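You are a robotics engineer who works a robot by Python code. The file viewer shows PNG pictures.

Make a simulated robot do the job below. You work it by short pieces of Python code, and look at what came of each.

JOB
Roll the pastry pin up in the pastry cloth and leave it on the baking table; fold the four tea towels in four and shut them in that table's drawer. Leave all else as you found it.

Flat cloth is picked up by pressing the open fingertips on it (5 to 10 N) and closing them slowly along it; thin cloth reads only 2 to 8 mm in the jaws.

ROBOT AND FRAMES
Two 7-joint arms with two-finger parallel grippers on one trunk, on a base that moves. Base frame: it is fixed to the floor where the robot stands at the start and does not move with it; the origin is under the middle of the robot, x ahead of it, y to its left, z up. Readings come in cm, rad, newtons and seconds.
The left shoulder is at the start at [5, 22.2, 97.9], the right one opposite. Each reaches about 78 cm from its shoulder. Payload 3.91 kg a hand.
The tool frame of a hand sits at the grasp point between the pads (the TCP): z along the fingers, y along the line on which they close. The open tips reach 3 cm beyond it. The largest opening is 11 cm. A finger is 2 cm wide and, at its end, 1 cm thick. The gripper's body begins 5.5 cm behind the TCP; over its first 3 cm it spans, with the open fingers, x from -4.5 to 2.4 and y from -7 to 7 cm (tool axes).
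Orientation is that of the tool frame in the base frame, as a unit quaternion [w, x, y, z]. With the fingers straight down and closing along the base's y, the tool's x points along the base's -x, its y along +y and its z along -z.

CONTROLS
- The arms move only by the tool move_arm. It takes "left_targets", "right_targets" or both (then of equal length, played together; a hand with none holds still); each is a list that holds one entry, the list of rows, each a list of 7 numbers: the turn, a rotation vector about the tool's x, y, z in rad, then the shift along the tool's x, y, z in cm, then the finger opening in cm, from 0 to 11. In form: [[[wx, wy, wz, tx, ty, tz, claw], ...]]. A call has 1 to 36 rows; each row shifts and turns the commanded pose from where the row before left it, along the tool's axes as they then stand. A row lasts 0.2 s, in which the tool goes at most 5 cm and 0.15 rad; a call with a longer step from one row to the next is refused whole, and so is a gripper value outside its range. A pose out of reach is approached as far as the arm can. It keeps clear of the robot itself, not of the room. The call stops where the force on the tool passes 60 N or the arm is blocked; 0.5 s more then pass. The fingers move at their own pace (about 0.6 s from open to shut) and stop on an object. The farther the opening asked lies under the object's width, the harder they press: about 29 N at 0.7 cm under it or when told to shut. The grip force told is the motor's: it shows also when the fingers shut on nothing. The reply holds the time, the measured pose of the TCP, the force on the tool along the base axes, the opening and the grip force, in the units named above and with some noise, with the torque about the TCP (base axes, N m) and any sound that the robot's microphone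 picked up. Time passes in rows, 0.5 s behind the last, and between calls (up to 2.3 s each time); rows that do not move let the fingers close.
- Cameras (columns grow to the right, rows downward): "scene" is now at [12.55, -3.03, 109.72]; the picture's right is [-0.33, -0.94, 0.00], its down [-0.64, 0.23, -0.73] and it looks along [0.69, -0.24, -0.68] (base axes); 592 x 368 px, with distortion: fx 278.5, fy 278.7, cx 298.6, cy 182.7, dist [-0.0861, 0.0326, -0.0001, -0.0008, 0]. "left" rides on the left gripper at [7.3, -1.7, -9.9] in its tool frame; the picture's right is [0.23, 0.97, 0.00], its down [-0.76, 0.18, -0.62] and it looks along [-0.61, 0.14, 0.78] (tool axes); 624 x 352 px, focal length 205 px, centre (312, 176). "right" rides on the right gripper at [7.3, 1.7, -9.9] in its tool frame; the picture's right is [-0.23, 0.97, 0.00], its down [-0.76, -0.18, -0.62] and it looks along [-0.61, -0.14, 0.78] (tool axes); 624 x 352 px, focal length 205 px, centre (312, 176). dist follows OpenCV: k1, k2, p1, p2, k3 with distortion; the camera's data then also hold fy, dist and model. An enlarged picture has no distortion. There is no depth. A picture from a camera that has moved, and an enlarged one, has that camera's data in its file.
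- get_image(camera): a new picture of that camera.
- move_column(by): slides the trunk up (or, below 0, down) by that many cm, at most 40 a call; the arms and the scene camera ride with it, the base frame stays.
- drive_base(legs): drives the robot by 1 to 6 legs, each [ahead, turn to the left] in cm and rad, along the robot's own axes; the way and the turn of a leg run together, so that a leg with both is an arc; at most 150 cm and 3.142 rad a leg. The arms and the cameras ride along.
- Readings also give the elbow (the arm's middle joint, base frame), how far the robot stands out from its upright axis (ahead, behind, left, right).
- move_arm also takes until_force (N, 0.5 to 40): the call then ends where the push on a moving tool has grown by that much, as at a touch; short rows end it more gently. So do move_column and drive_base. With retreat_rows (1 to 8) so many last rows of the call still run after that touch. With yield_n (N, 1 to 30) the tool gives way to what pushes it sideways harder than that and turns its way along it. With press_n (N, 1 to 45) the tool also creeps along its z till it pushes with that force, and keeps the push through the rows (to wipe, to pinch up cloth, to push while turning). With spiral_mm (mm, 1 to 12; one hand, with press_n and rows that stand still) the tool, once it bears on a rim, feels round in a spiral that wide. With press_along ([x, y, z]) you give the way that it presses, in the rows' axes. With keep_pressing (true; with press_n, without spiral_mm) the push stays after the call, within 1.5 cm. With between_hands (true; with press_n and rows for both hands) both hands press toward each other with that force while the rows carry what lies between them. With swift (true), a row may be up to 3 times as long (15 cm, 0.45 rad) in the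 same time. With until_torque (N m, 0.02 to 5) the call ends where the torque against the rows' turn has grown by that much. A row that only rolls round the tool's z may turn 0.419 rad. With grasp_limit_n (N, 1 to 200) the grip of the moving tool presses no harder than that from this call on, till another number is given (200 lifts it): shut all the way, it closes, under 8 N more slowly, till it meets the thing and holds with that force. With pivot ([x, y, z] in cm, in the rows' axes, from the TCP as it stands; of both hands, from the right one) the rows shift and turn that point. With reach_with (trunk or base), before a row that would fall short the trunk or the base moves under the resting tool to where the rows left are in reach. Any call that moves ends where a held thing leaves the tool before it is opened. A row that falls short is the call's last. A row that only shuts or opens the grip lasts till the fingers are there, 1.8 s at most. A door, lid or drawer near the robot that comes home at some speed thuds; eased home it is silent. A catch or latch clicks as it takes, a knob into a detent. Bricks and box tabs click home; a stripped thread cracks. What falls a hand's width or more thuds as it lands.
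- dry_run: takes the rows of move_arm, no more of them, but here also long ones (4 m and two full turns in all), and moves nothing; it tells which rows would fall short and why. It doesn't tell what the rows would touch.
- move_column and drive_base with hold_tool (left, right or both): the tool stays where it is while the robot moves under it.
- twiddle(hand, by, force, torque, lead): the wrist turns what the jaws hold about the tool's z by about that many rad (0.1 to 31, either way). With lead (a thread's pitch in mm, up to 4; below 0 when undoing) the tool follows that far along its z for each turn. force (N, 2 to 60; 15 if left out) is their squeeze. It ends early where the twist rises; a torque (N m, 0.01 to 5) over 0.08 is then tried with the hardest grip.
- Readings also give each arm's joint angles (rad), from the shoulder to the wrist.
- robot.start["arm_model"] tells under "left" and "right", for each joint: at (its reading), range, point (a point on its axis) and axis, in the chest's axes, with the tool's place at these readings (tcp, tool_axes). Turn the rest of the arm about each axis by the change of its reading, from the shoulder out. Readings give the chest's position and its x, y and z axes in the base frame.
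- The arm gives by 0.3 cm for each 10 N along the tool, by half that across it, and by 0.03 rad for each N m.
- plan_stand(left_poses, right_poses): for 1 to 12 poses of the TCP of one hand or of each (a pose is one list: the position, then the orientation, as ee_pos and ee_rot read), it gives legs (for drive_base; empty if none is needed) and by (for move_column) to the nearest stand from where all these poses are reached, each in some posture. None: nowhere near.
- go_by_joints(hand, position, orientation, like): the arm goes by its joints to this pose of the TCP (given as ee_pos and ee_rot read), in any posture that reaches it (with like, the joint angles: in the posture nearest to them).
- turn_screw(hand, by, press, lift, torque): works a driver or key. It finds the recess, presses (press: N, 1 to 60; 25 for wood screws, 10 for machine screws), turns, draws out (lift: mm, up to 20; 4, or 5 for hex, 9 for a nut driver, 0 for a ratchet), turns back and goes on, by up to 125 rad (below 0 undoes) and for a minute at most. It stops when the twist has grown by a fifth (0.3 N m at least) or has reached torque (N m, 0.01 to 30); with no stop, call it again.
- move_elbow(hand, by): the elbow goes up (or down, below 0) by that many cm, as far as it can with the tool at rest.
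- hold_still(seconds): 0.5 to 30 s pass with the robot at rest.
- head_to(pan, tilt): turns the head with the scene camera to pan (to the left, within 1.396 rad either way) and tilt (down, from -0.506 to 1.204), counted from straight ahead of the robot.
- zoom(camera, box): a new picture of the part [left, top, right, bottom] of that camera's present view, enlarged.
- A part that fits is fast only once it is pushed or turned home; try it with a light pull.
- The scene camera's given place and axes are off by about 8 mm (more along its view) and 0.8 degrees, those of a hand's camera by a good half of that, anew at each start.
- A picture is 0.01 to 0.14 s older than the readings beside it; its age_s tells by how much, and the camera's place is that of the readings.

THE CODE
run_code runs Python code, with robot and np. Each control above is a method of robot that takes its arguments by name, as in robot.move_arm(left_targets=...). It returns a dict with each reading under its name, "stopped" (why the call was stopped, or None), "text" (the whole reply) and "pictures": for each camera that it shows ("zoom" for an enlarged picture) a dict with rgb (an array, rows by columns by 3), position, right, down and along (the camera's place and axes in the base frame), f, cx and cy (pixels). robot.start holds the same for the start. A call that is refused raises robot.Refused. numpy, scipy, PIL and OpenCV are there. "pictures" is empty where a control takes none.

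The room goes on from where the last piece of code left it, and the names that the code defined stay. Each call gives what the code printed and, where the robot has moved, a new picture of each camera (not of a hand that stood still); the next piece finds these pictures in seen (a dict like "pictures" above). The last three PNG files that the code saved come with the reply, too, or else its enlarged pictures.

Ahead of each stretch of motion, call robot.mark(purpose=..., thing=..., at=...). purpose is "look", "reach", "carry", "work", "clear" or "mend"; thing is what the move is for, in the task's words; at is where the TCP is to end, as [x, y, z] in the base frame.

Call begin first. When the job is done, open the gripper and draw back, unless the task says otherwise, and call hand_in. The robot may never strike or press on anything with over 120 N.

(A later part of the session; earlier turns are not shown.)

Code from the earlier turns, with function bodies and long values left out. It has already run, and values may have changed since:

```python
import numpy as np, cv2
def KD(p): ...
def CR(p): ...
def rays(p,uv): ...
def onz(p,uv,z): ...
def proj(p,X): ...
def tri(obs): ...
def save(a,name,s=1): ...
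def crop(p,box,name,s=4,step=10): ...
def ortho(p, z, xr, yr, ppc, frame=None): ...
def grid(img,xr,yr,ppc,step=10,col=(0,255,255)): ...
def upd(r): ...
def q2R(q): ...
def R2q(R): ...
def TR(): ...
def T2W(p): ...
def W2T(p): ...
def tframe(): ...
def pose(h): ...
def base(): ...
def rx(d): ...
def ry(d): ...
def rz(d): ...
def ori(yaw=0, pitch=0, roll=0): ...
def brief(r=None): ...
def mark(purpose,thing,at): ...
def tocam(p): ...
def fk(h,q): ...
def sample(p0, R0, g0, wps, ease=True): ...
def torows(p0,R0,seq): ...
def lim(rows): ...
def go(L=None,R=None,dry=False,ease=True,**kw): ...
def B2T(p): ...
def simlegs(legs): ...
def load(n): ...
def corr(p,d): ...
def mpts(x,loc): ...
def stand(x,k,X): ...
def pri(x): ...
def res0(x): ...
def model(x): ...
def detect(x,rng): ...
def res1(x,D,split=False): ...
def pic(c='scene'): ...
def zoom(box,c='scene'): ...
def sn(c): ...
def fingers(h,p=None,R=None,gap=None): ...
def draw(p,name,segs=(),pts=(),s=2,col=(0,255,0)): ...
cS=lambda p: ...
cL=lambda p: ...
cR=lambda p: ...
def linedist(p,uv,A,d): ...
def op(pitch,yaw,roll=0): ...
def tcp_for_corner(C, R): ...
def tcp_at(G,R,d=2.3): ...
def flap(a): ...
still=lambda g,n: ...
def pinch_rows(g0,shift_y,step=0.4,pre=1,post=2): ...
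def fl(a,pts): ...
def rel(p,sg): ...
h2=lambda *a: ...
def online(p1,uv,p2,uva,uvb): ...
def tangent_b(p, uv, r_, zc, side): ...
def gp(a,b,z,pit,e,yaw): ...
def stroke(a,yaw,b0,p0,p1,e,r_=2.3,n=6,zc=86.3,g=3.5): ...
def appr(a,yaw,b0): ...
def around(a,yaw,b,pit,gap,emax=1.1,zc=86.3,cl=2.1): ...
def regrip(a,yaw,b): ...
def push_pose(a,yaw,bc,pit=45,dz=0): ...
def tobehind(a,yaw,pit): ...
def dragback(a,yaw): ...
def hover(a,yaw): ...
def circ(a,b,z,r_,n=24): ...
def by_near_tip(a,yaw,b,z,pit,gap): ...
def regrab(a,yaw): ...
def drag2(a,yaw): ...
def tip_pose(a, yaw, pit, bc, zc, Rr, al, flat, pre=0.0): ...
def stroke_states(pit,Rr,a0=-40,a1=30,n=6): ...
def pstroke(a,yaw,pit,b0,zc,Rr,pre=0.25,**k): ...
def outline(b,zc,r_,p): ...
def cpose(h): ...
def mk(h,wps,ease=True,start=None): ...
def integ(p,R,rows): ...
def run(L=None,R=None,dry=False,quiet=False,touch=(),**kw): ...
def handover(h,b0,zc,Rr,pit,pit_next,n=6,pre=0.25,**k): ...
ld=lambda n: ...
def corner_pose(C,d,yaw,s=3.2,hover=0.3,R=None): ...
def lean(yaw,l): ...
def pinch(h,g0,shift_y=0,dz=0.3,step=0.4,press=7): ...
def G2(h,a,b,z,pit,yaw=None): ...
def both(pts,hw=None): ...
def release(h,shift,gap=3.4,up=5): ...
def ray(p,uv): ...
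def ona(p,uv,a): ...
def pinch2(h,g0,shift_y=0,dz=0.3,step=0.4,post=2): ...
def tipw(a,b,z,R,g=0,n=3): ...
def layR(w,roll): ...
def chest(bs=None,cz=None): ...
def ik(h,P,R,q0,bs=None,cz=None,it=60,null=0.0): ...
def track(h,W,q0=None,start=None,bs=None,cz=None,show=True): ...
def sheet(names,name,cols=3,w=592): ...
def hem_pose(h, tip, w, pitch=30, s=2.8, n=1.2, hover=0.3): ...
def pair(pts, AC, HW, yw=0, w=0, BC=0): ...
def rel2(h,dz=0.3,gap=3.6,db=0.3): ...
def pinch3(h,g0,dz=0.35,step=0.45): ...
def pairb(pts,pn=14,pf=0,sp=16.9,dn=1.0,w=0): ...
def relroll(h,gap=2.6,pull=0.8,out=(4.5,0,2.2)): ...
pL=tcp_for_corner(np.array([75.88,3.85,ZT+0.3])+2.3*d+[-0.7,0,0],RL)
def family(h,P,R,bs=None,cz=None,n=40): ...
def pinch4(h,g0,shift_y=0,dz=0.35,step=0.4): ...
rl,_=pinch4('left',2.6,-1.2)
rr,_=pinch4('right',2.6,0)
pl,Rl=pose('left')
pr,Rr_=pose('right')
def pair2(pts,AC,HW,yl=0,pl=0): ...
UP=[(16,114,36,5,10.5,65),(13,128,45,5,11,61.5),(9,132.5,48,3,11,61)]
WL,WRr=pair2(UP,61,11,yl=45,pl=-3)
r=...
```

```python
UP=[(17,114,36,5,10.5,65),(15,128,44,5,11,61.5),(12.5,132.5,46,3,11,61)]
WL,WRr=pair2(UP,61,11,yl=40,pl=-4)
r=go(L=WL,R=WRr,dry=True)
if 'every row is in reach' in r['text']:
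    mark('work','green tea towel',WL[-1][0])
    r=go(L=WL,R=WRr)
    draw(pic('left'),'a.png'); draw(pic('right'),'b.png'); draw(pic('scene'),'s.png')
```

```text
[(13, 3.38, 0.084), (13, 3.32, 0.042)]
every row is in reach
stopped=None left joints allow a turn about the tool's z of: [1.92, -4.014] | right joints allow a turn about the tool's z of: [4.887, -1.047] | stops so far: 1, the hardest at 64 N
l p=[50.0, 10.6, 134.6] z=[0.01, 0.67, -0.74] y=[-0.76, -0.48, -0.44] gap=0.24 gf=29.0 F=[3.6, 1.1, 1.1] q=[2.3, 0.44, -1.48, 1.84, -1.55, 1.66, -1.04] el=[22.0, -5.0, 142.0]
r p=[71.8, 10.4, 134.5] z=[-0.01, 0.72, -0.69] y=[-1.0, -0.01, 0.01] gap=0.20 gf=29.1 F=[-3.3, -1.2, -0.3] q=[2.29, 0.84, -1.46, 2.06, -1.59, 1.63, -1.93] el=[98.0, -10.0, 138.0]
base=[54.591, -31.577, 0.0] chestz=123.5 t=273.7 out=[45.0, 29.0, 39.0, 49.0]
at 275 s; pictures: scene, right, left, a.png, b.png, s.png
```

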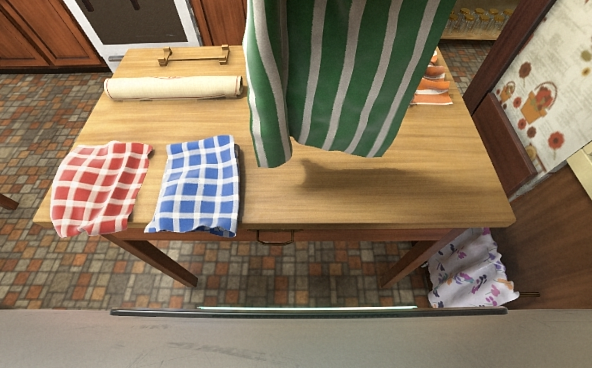

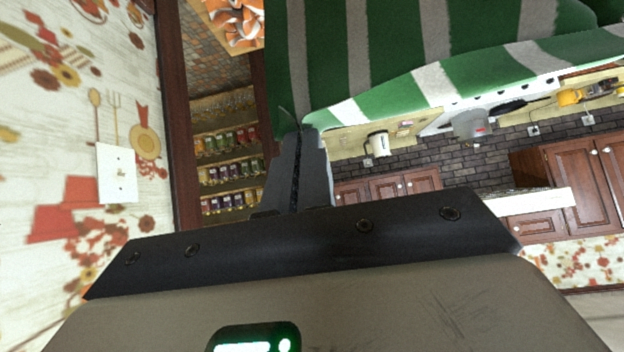

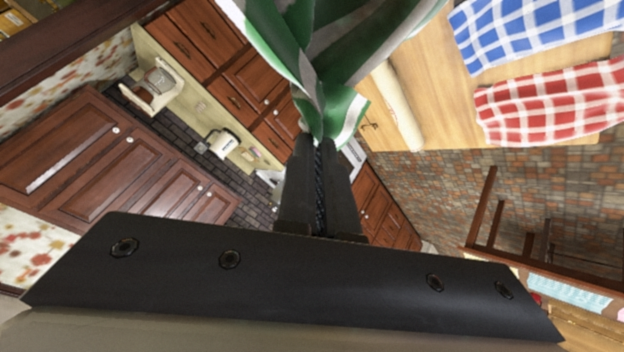

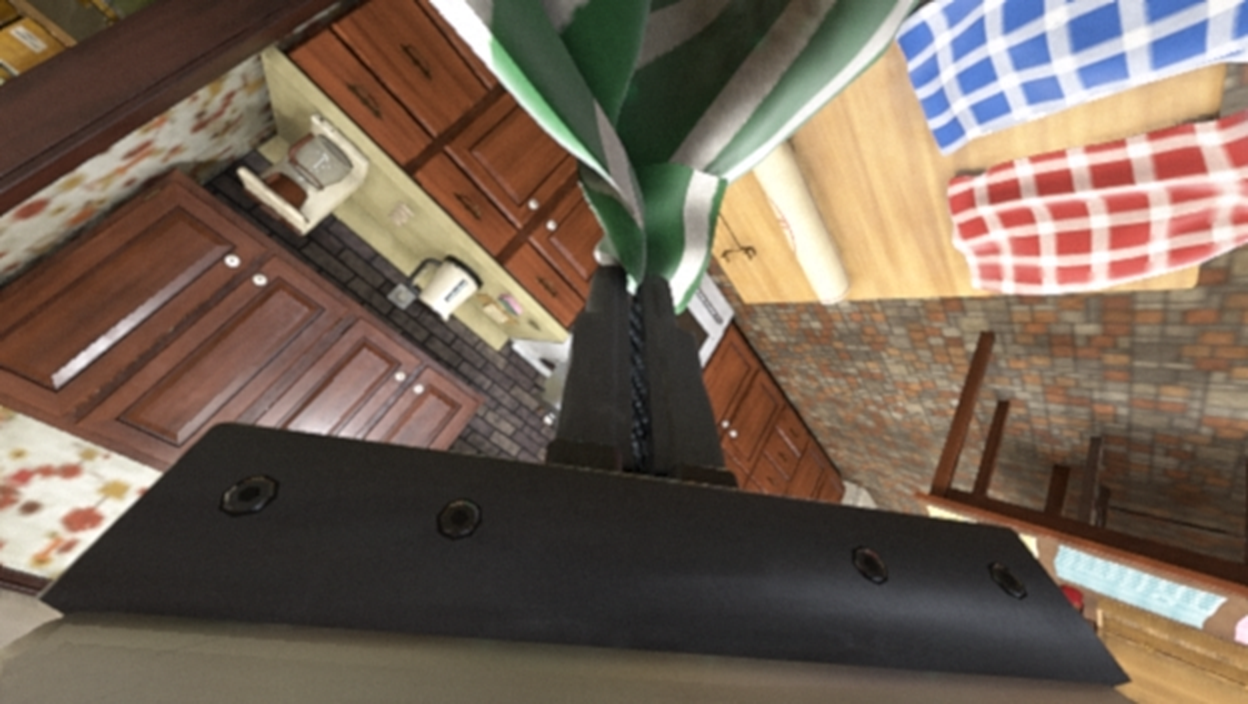

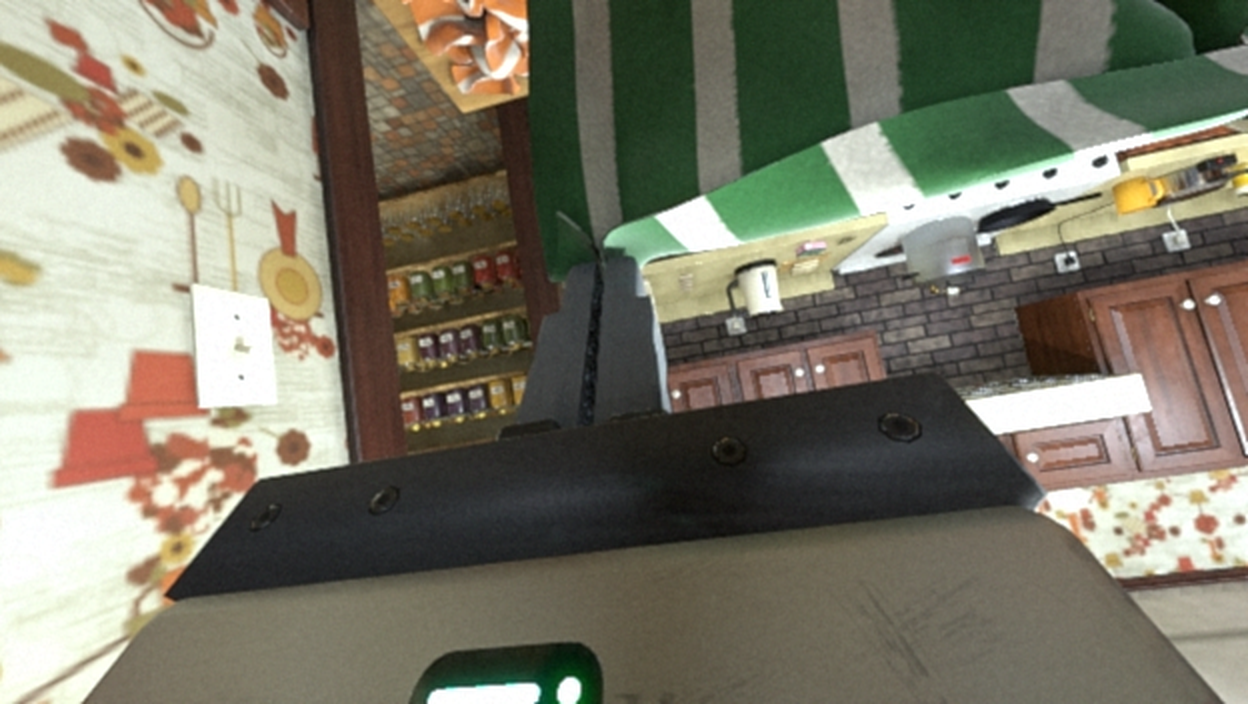

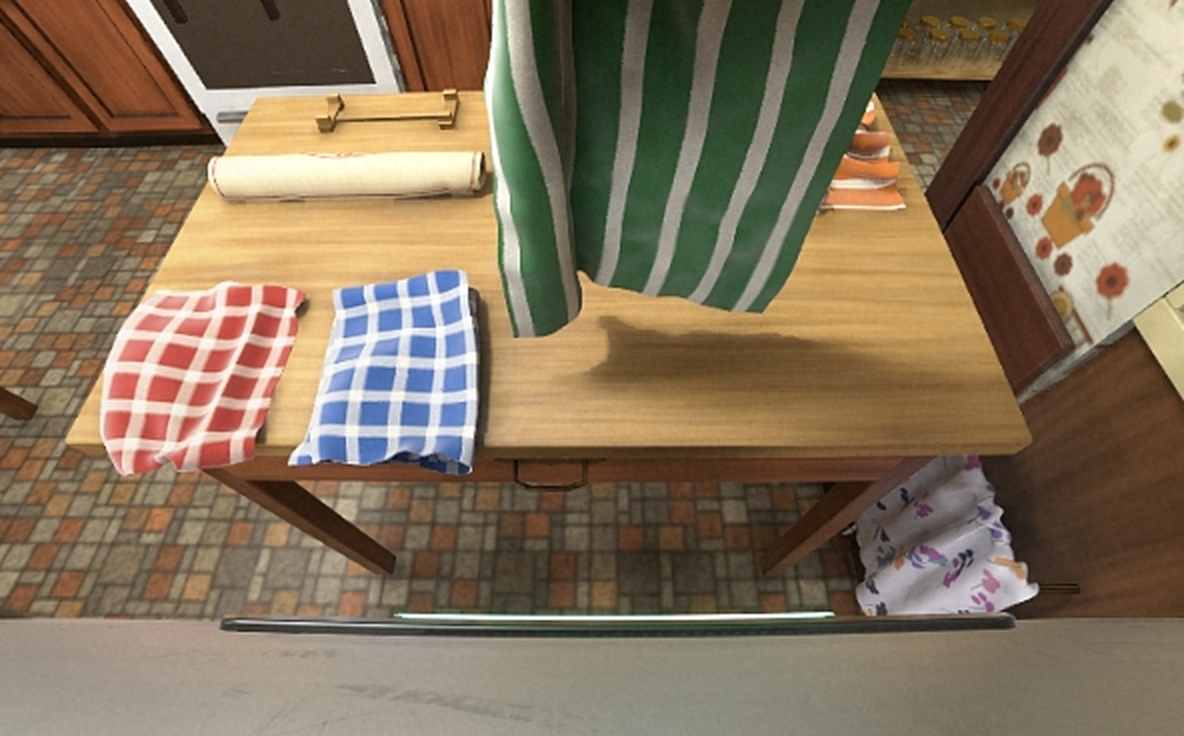

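```python
pl,Rl=pose('left')
mark('mend','green tea towel',pl+[-2.5,0,0])
r=go(L=[(pl+[-0.2,0,0],Rl,0,2),(pl+[-2.5,0,0],Rl,0,6)],grasp_limit_n=5)
draw(zoom([180,20,440,200],'left'),'a.png'); draw(pic('right'),'b.png'); draw(pic('scene'),'s.png')
```

```text
stopped=stopped in row 3 (left hand): the held thing left the tool; the commanded pose is now the measured one left joints allow a turn about the tool's z of: [1.92, -4.014] | stops so far: 1, the hardest at 64 N | stopped in row 3 (left hand): the held thing left the tool; the commanded pose is now the measured one
l p=[49.7, 10.7, 134.5] z=[-0.0, 0.67, -0.74] y=[-0.77, -0.48, -0.43] gap=0.04 gf=0.1 F=[-1.2, 0.3, 1.2] q=[2.3, 0.45, -1.48, 1.84, -1.55, 1.66, -1.05] el=[22.0, -5.0, 142.0]
r p=[72.1, 10.5, 134.4] z=[-0.0, 0.72, -0.7] y=[-1.0, -0.0, 0.0] gap=0.20 gf=28.8 F=[0.8, -1.4, -0.4] q=[2.29, 0.85, -1.46, 2.06, -1.6, 1.63, -1.94] el=[98.0, -10.0, 138.0]
base=[54.591, -31.577, 0.0] chestz=123.5 t=276.1 out=[45.0, 29.0, 39.0, 49.0]
at 278 s; pictures: scene, a.png, b.png, s.png
```

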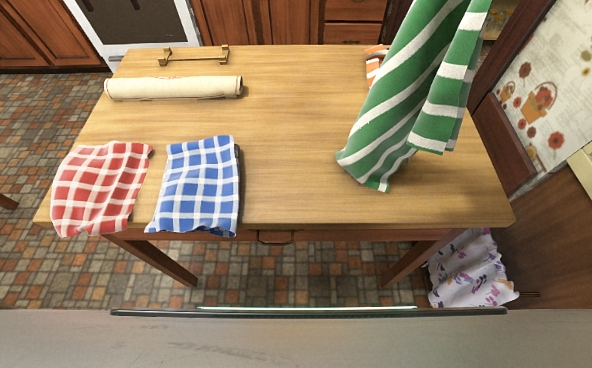

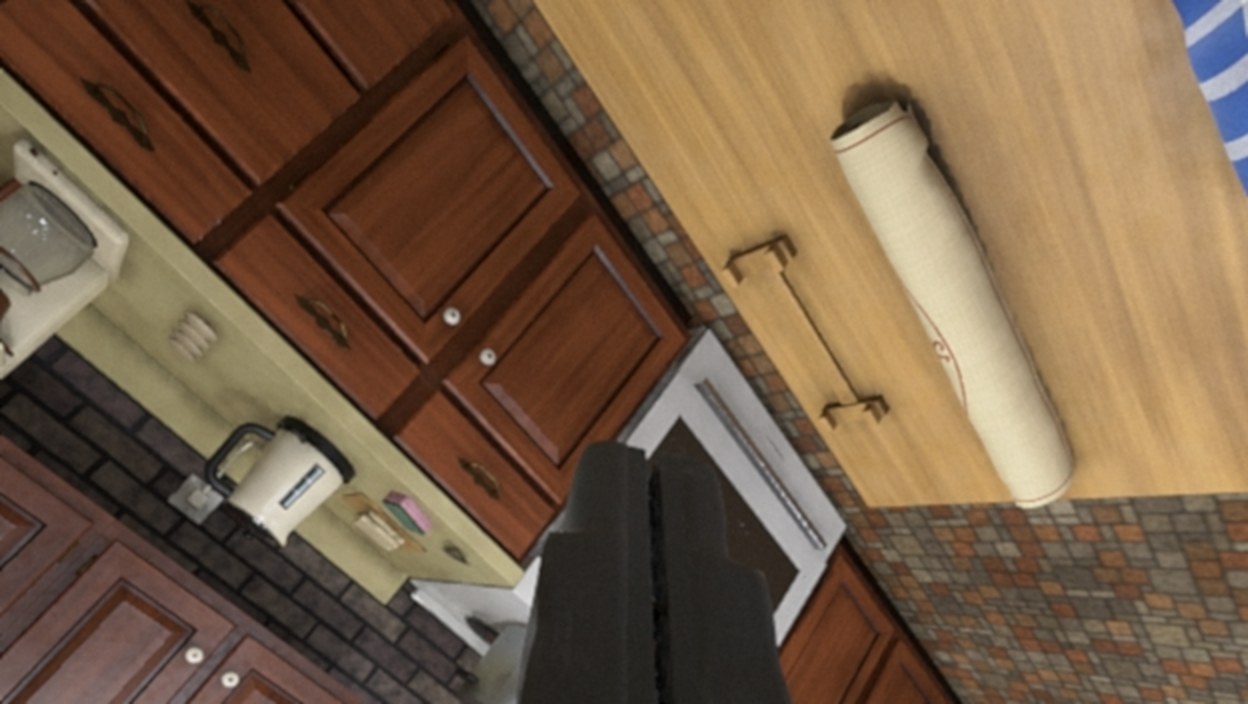

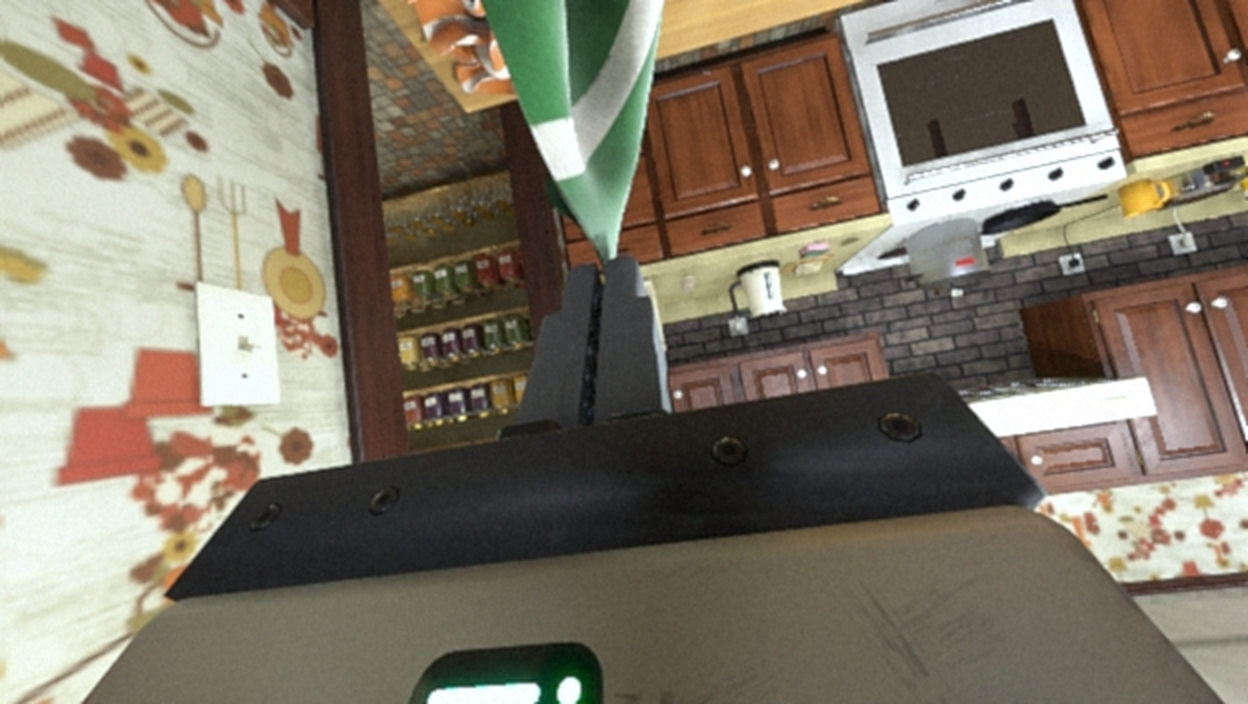

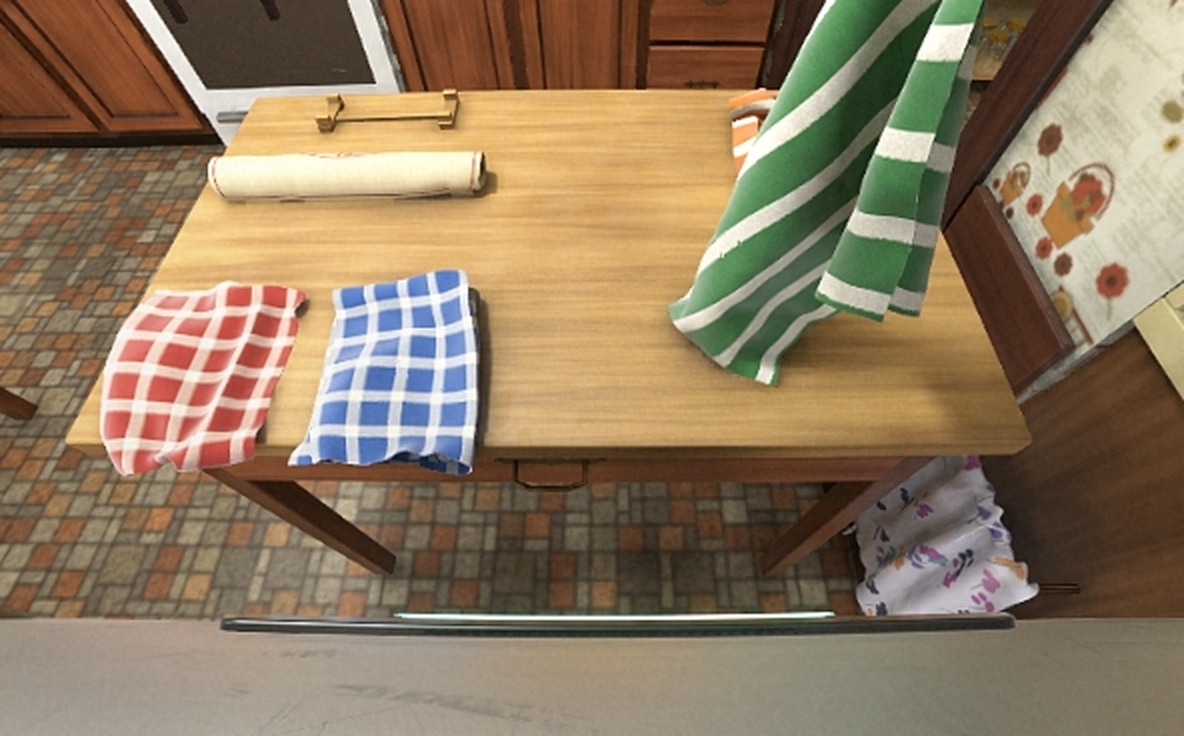

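```python
Zs=zoom([320,0,520,205]); draw(Zs,'a.png'); Zs2=zoom([390,90,490,175]); draw(Zs2,'b.png'); draw(pic('left'),'c.png')
```

```text
at 281 s; pictures: a.png, b.png, c.png
```

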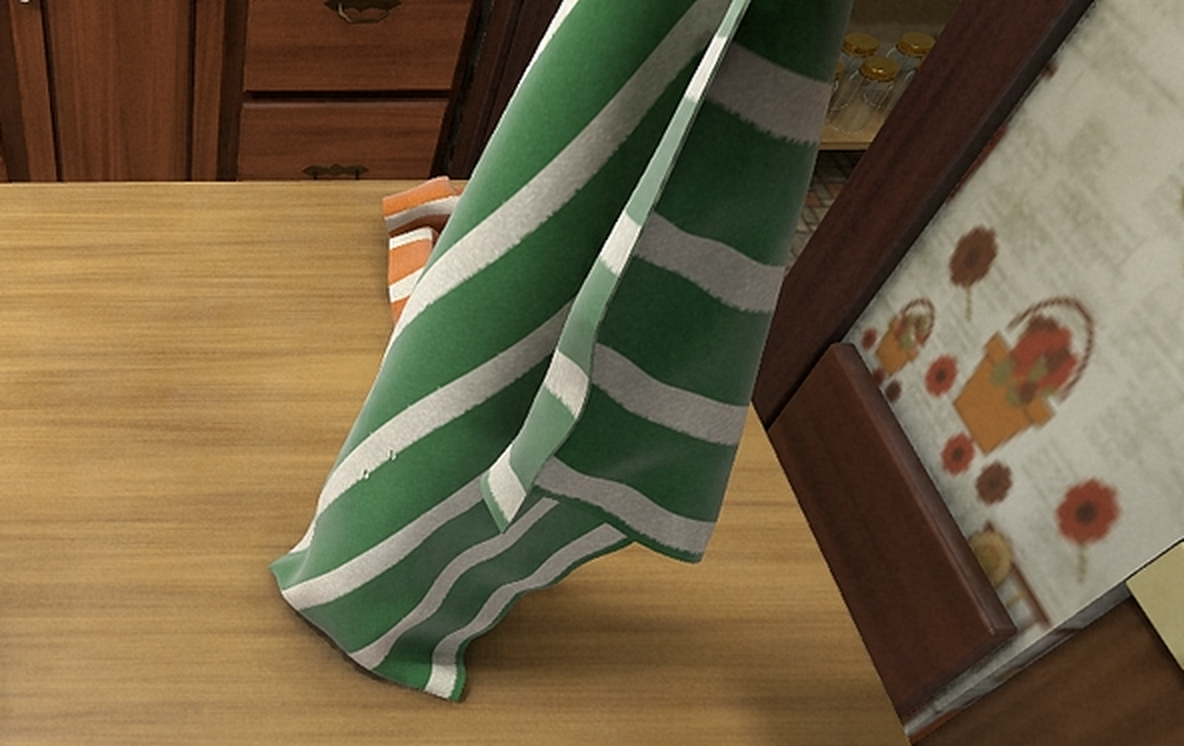

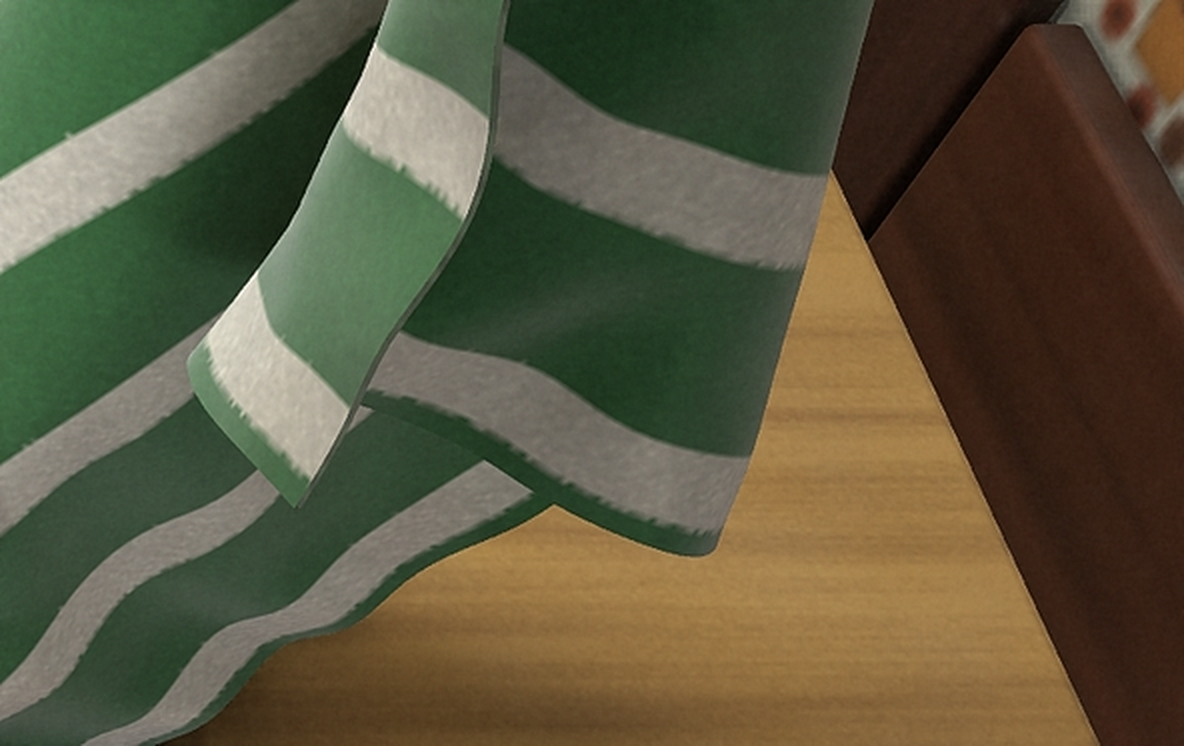

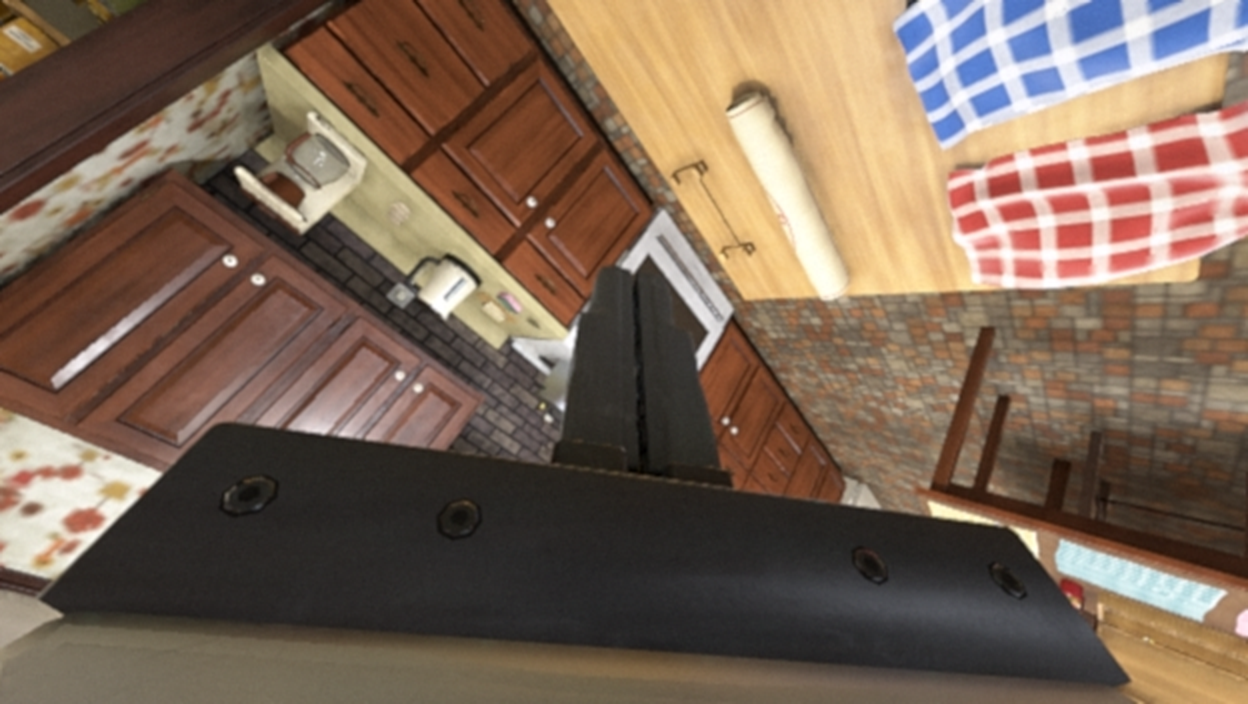

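```python
pr,Rr_=pose('right'); G=pr+Rr_[:,2]*2.7; print(G)
for z in (101,102,103,104):
    A_=onz(Zs2,h2(298,507),z); B_=onz(Zs2,h2(188,362),z); C_=onz(Zs2,h2(712,552),z)
    print(np.round(A_,1),round(np.linalg.norm(A_-G),1),np.round(B_,1),round(np.linalg.norm(A_-B_),1),np.round(C_,1))
def airR(az,el=0,tw=0):
    # fingers horizontal along azimuth az (deg from +a), camera above
    return rz(az)@ry(-el)@lean(90,90)
print(np.round(airR(55),2))
WL=[(np.array([49,6,119]),op(62,105),3,9),(np.array([55,5,105]),airR(58),5,9)]
WRr=[(np.array([68,15,135.5]),Rr_,0,9),(np.array([64,19,136]),Rr_,0,9)]
print(track('left',WL)[1]); r=go(L=WL,R=WRr,dry=True)
```

```text
[ 72.04190139  12.4061653  132.52228776]
[ 71.1   5.5 101. ] 32.3 [ 69.8   8.9 101. ] 3.7 [ 78.    4.4 101. ]
[ 70.6   4.7 102. ] 31.5 [ 69.3   8.  102. ] 3.6 [ 77.3   3.6 102. ]
[ 70.1   3.9 103. ] 30.8 [ 68.8   7.1 103. ] 3.5 [ 76.6   2.9 103. ]
[ 69.6   3.  104. ] 30.1 [ 68.4   6.2 104. ] 3.3 [ 75.9   2.1 104. ]
[[ 0.    0.82  0.57]
 [ 0.   -0.57  0.82]
 [ 1.    0.   -0.  ]]
9 [ 2.05  0.38 -1.72  2.47 -2.22  1.77  0.75] 0.0 0.0 [ 23.  -1. 136.]
18 [ 2.12 -0.37 -2.54  2.39 -2.83  1.82  2.89] 2.6 0.24 [ 44.  -2. 136.]
9.815503020359408
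[(18, 2.11, 0.18), (18, 0.8, 0.0)]
left hand would fall short: row 1, 2, 3, 4, 5, 6, 7, 8, 9, 10, 11, 12, 13, 14, 15, 16, 17, 18 (row 1: the arm would meet the robot's body; short by 0.6 cm and 0.052 rad; another posture of the arm reaches the last pose; with reach_with the robot looks for a place from which the rows are in reach)
at 282 s; pictures: scene
```

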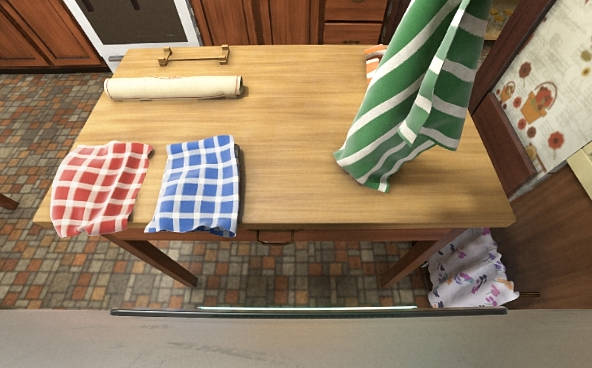

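```python
RG=rz(-12)@op(58,0)
WL=[(np.array([47.5,12,127]),op(44,30),2,4),(np.array([52,9,114]),op(50,5),4,5),(np.array([55,7,108]),RG,4.5,4)]
WRr=[(np.array([70.5,16,135.5]),op(46,-10),0,4),(np.array([66,22,136]),op(46,-25),0,5),(np.array([64,24,136]),op(46,-30),0,4)]
print(track('left',WL)[1]); r=go(L=WL,R=WRr,dry=True)
```

```text
4 [ 2.18  0.54 -1.59  2.04 -1.73  1.55 -1.11] 0.0 0.0 [ 19.  -5. 139.]
9 [ 2.04  0.3  -1.85  2.26 -2.12  1.53 -1.03] 0.0 0.0 [ 25.  -0. 136.]
13 [ 1.93  0.16 -2.06  2.34 -2.53  1.52 -0.95] 0.0 0.0 [ 29.   2. 133.]
3.7245697908118243e-07
[(13, 3.18, 0.099), (13, 1.7, 0.059)]
every row is in reach
at 282 s; pictures: scene
```

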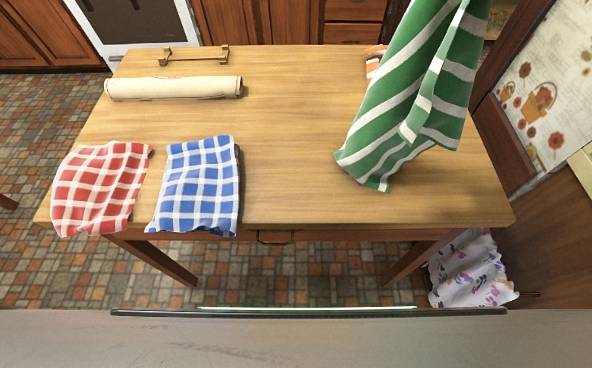

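```python
WL=[(np.array([47.5,12,127]),op(44,30),2,4),(np.array([50,9,114]),op(50,5),4,5),(np.array([51.5,8,107]),RG,4.5,4)]
mark('mend','green tea towel',WL[-1][0])
r=go(L=WL,R=WRr,grasp_limit_n=200)
```

```text
stopped=None left joints allow a turn about the tool's z of: [2.269, -4.538] | right joints allow a turn about the tool's z of: [4.887, -1.396] | stops so far: 1, the hardest at 64 N
l p=[51.5, 8.0, 107.0] z=[0.18, 0.83, -0.53] y=[-0.98, 0.21, -0.0] gap=4.33 gf=0.0 F=[-1.9, -1.3, 2.5] q=[1.88, 0.33, -2.12, 2.41, -2.67, 1.49, -1.0] el=[25.0, 2.0, 131.0]
r p=[64.0, 24.0, 136.0] z=[-0.0, 0.72, -0.7] y=[-0.87, 0.34, 0.35] gap=0.20 gf=29.3 F=[2.4, -1.8, -0.2] q=[2.15, 0.42, -1.52, 1.44, -1.77, 1.51, -1.6] el=[88.0, -3.0, 139.0]
base=[54.591, -31.577, 0.0] chestz=123.5 t=284.8 out=[58.0, 29.0, 37.0, 39.0]
at 285 s; pictures: scene, right, left
```

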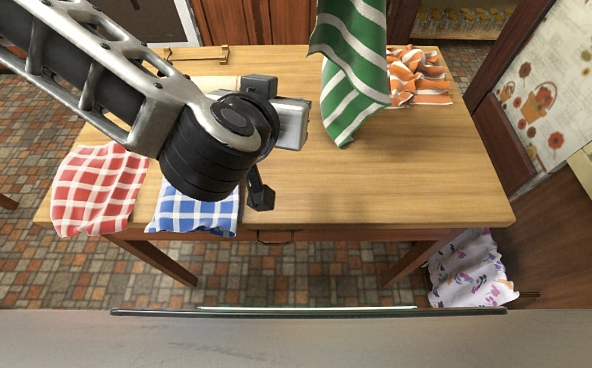

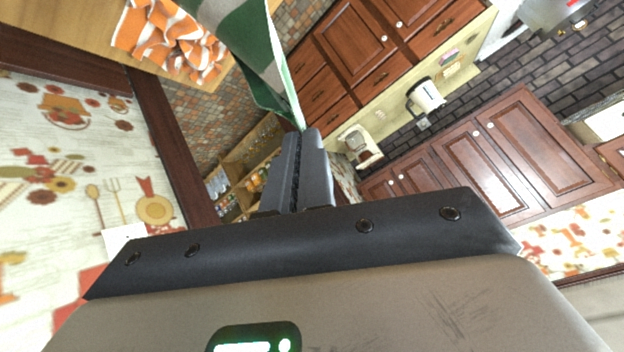

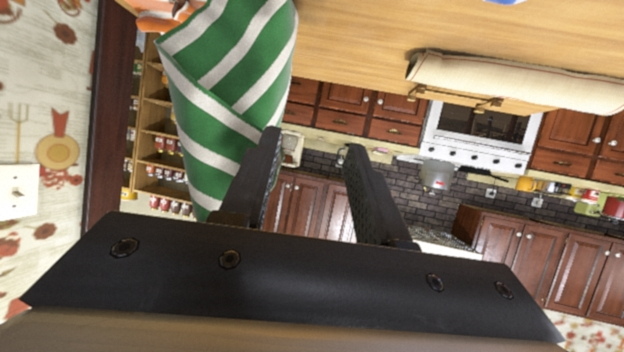

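```python
S=pic('scene'); draw(S,'s.png'); PLl=pic('left'); draw(PLl,'a.png')
Zs=zoom([290,20,430,170]); draw(Zs,'b.png')
```

```text
at 287 s; pictures: s.png, a.png, b.png
```

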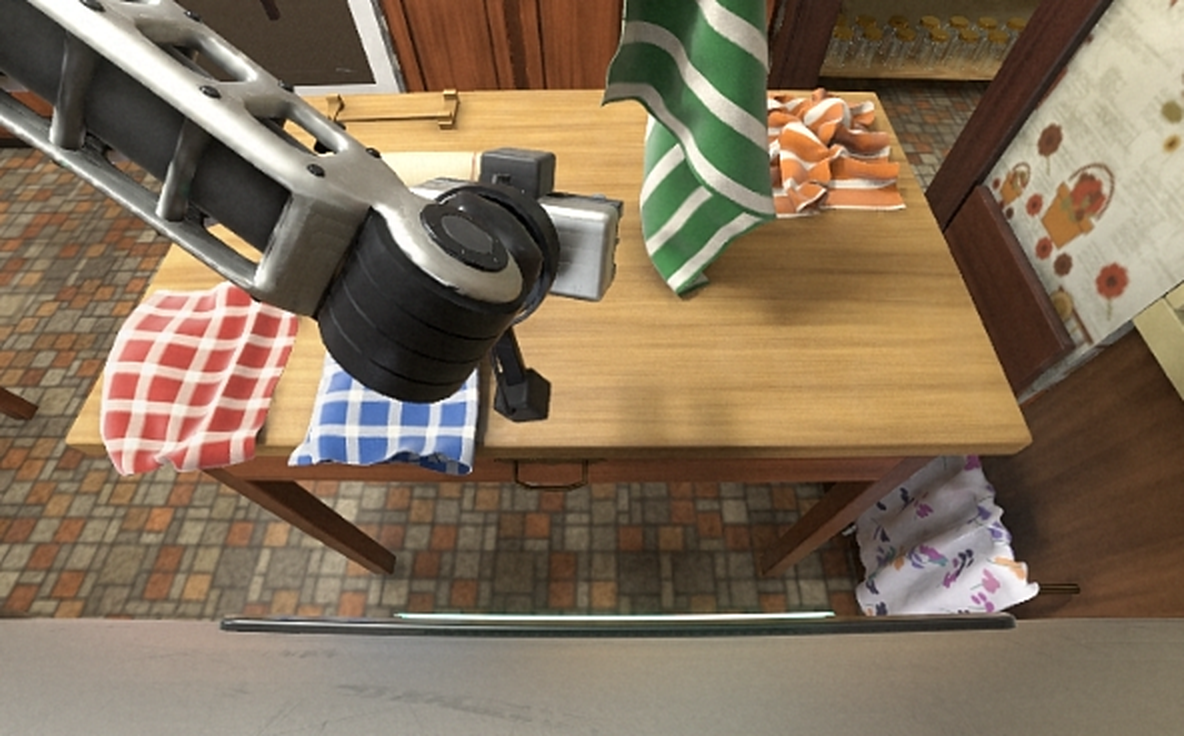

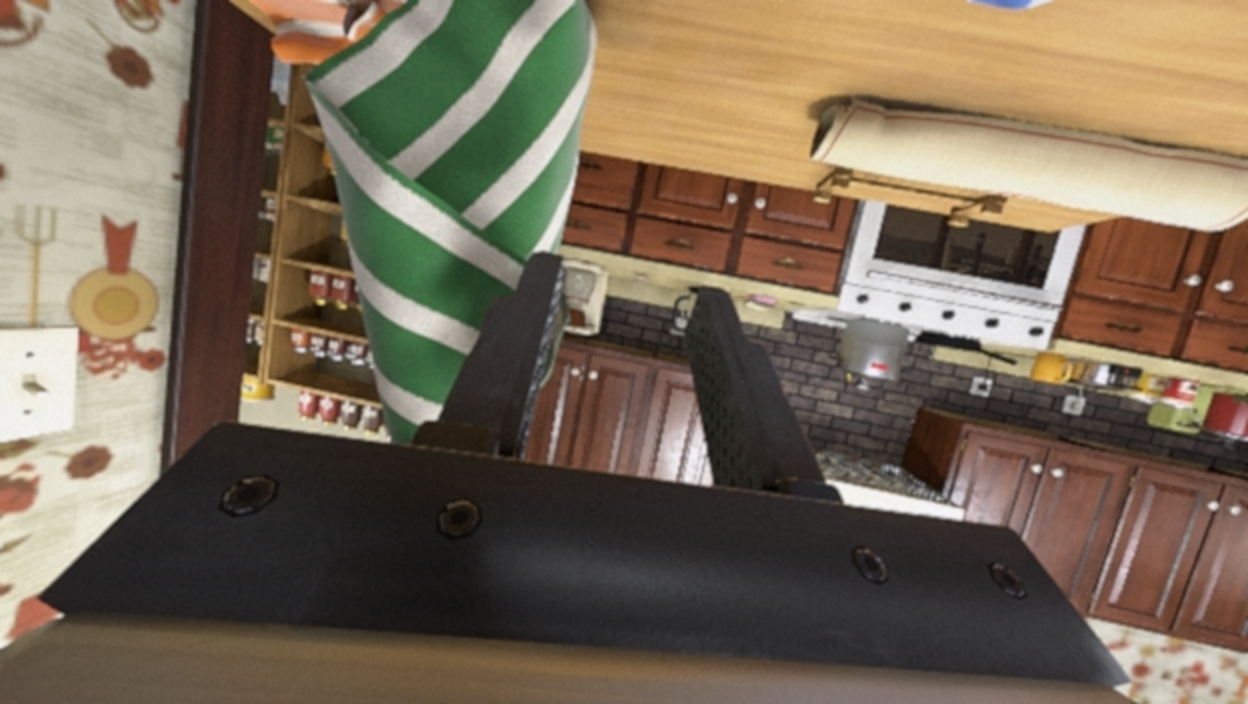

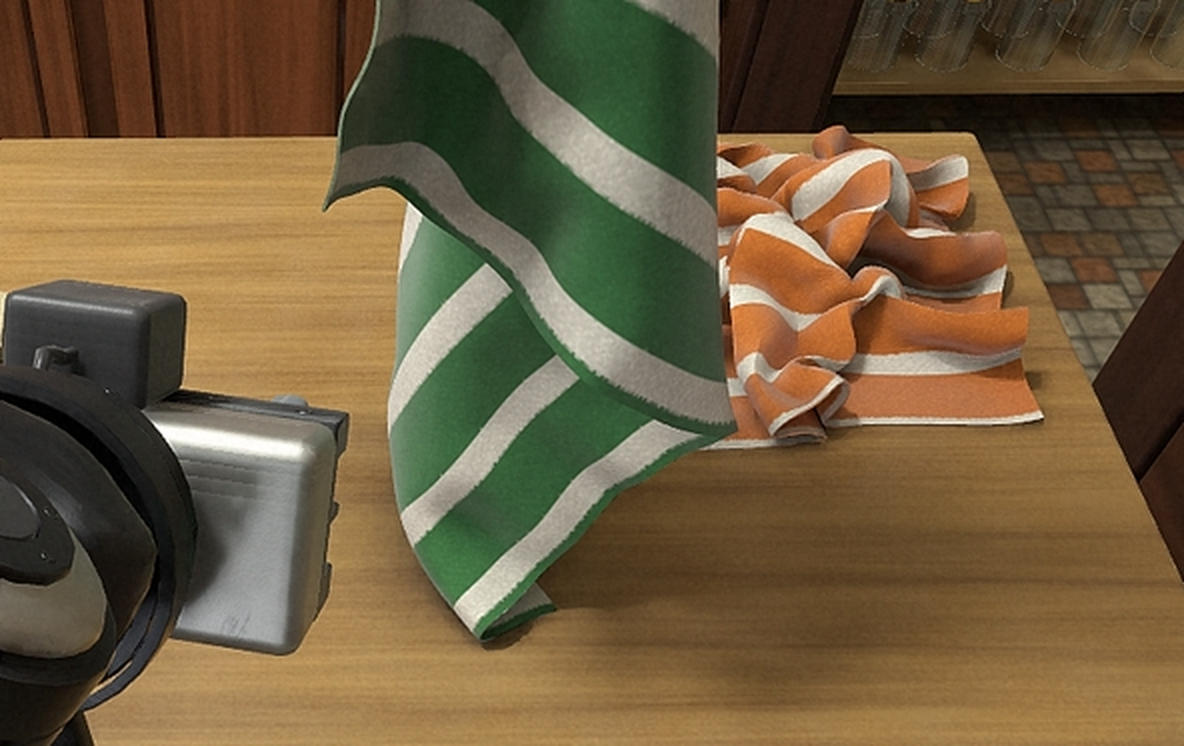

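```python
pr,Rr_=pose('right'); G=pr+Rr_[:,2]*2.7; print(G)
Zs=zoom([290,20,430,170]); PLl=pic('left')
print(tri([(Zs,h2(735,430)),(PLl,h2(308,75))]))
segs=[]
for z in (103,104,105,106,107):
    A_=onz(Zs,h2(324,210),z); B_=onz(Zs,h2(390,186),z)
    print(np.round(A_,1),round(np.linalg.norm(A_-G),1),np.round(proj(PLl,A_)*2),np.round(B_,1),np.round(proj(PLl,B_)*2))
ZL=zoom([220,90,320,210],'left'); draw(ZL,'a.png',pts=[onz(Zs,h2(324,210),z) for z in (103,104,105,106,107)]+[onz(Zs,h2(390,186),z) for z in (103,104,105,106,107)]); draw(Zs,'b.png')
```

```text
[ 63.97430582  25.98702328 134.13079257]
(array([72.27418903, 19.23077597, 96.66829194]), [0.1, 0.1])
[ 56.   24.4 103. ] 32.2 [592. 259.] [ 58.5  25.9 103. ] [560. 255.]
[ 55.9  22.9 104. ] 31.3 [586. 272.] [ 58.4  24.3 104. ] [554. 268.]
[ 55.9  21.4 105. ] 30.6 [579. 287.] [ 58.3  22.8 105. ] [547. 281.]
[ 55.9  19.9 106. ] 29.9 [571. 302.] [ 58.1  21.3 106. ] [539. 296.]
[ 55.8  18.5 107. ] 29.3 [562. 320.] [ 58.   19.7 107. ] [530. 312.]
at 287 s; pictures: a.png, b.png
```

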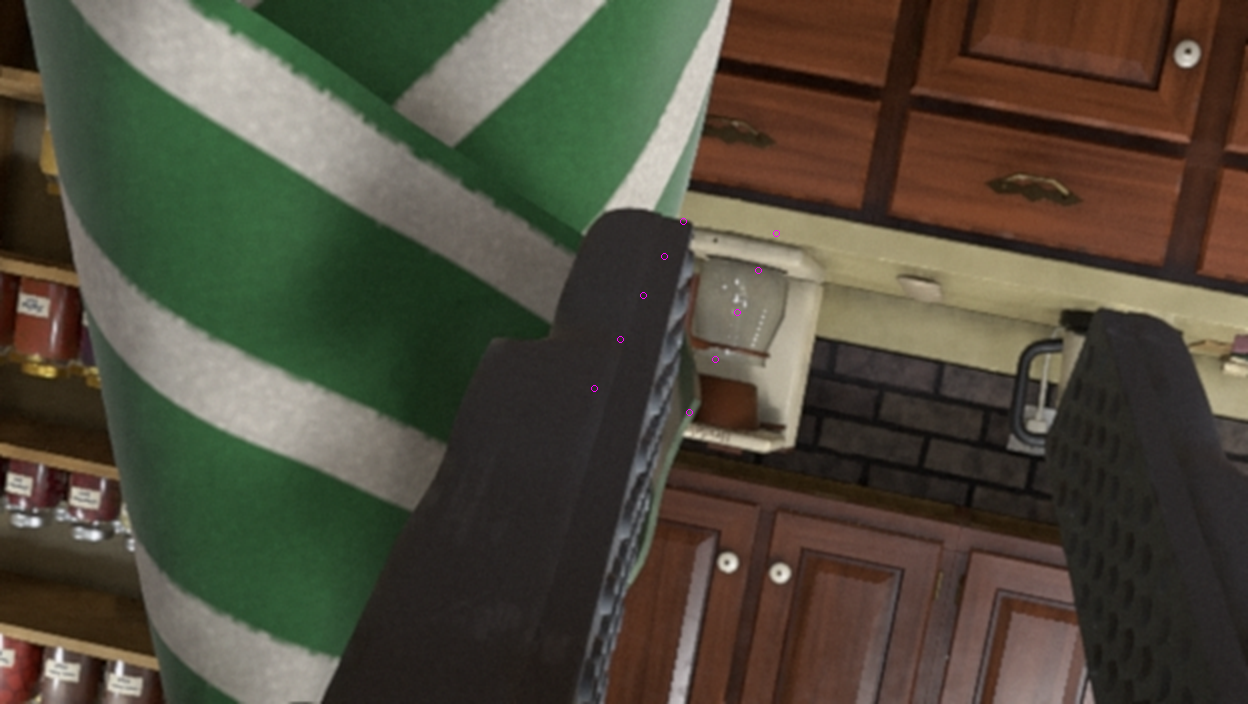

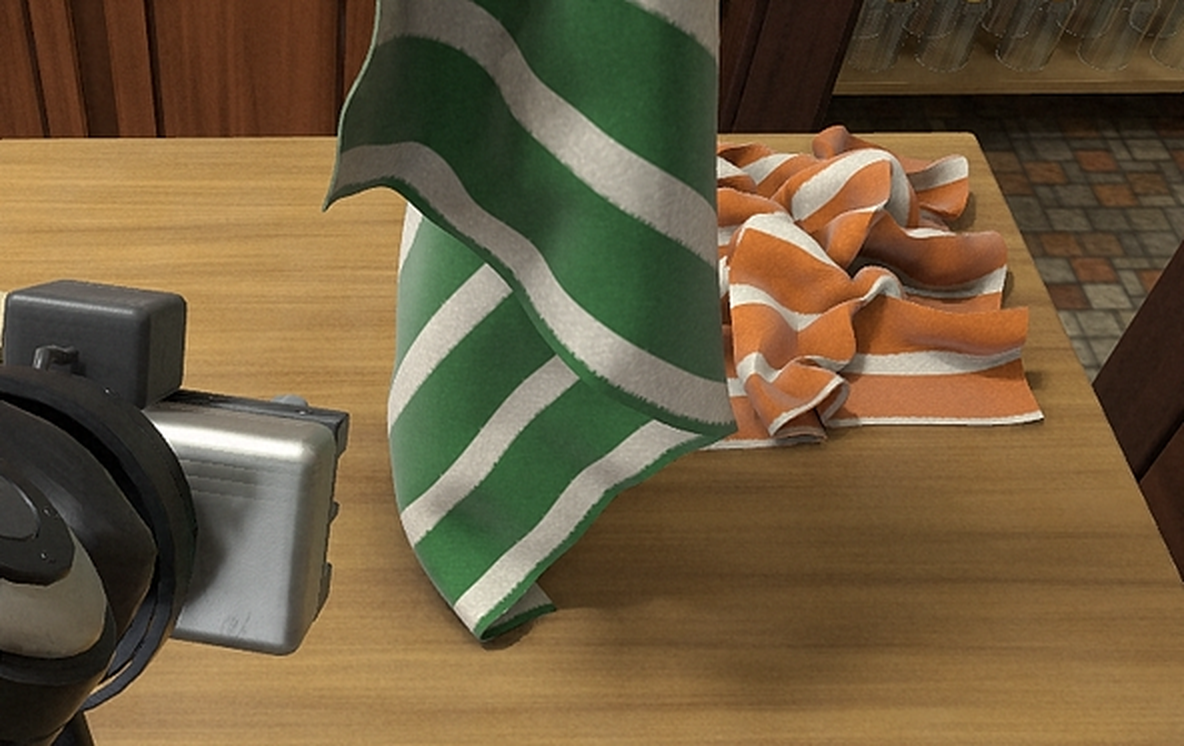

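```python
RG=rz(-25)@op(62,0); P=np.array([57.1,20.8,107.1])
WL=[(P-RG[:,2]*6.0,RG,4.5,5)]
r=go(L=WL,dry=True)
if 'every row is in reach' in r['text']:
    mark('mend','green tea towel',P-RG[:,2]*2)
    r=go(L=WL)
    Zs=zoom([270,10,410,150]); ZL=zoom([230,70,390,210],'left'); draw(ZL,'a.png',pts=[P]); draw(Zs,'b.png',pts=[P])
```

```text
[(5, 2.32, 0.059)]
every row is in reach
stopped=None left joints allow a turn about the tool's z of: [2.443, -5.061] | stops so far: 1, the hardest at 64 N
l p=[54.8, 16.1, 110.0] z=[0.37, 0.8, -0.47] y=[-0.91, 0.42, 0.0] gap=4.33 gf=0.1 F=[-1.8, -0.8, -0.2] q=[1.97, 0.4, -2.14, 2.16, -2.74, 1.02, -1.23] el=[23.0, 0.0, 133.0]
r p=[64.0, 24.0, 136.0] z=[0.0, 0.72, -0.7] y=[-0.86, 0.35, 0.36] gap=0.20 gf=28.5 F=[2.6, -1.7, 0.5] q=[2.15, 0.42, -1.52, 1.44, -1.77, 1.51, -1.59] el=[87.0, -3.0, 139.0]
base=[54.591, -31.577, 0.0] chestz=123.4 t=288.6 out=[58.0, 29.0, 39.0, 39.0]
at 289 s; pictures: scene, left, a.png, b.png
```

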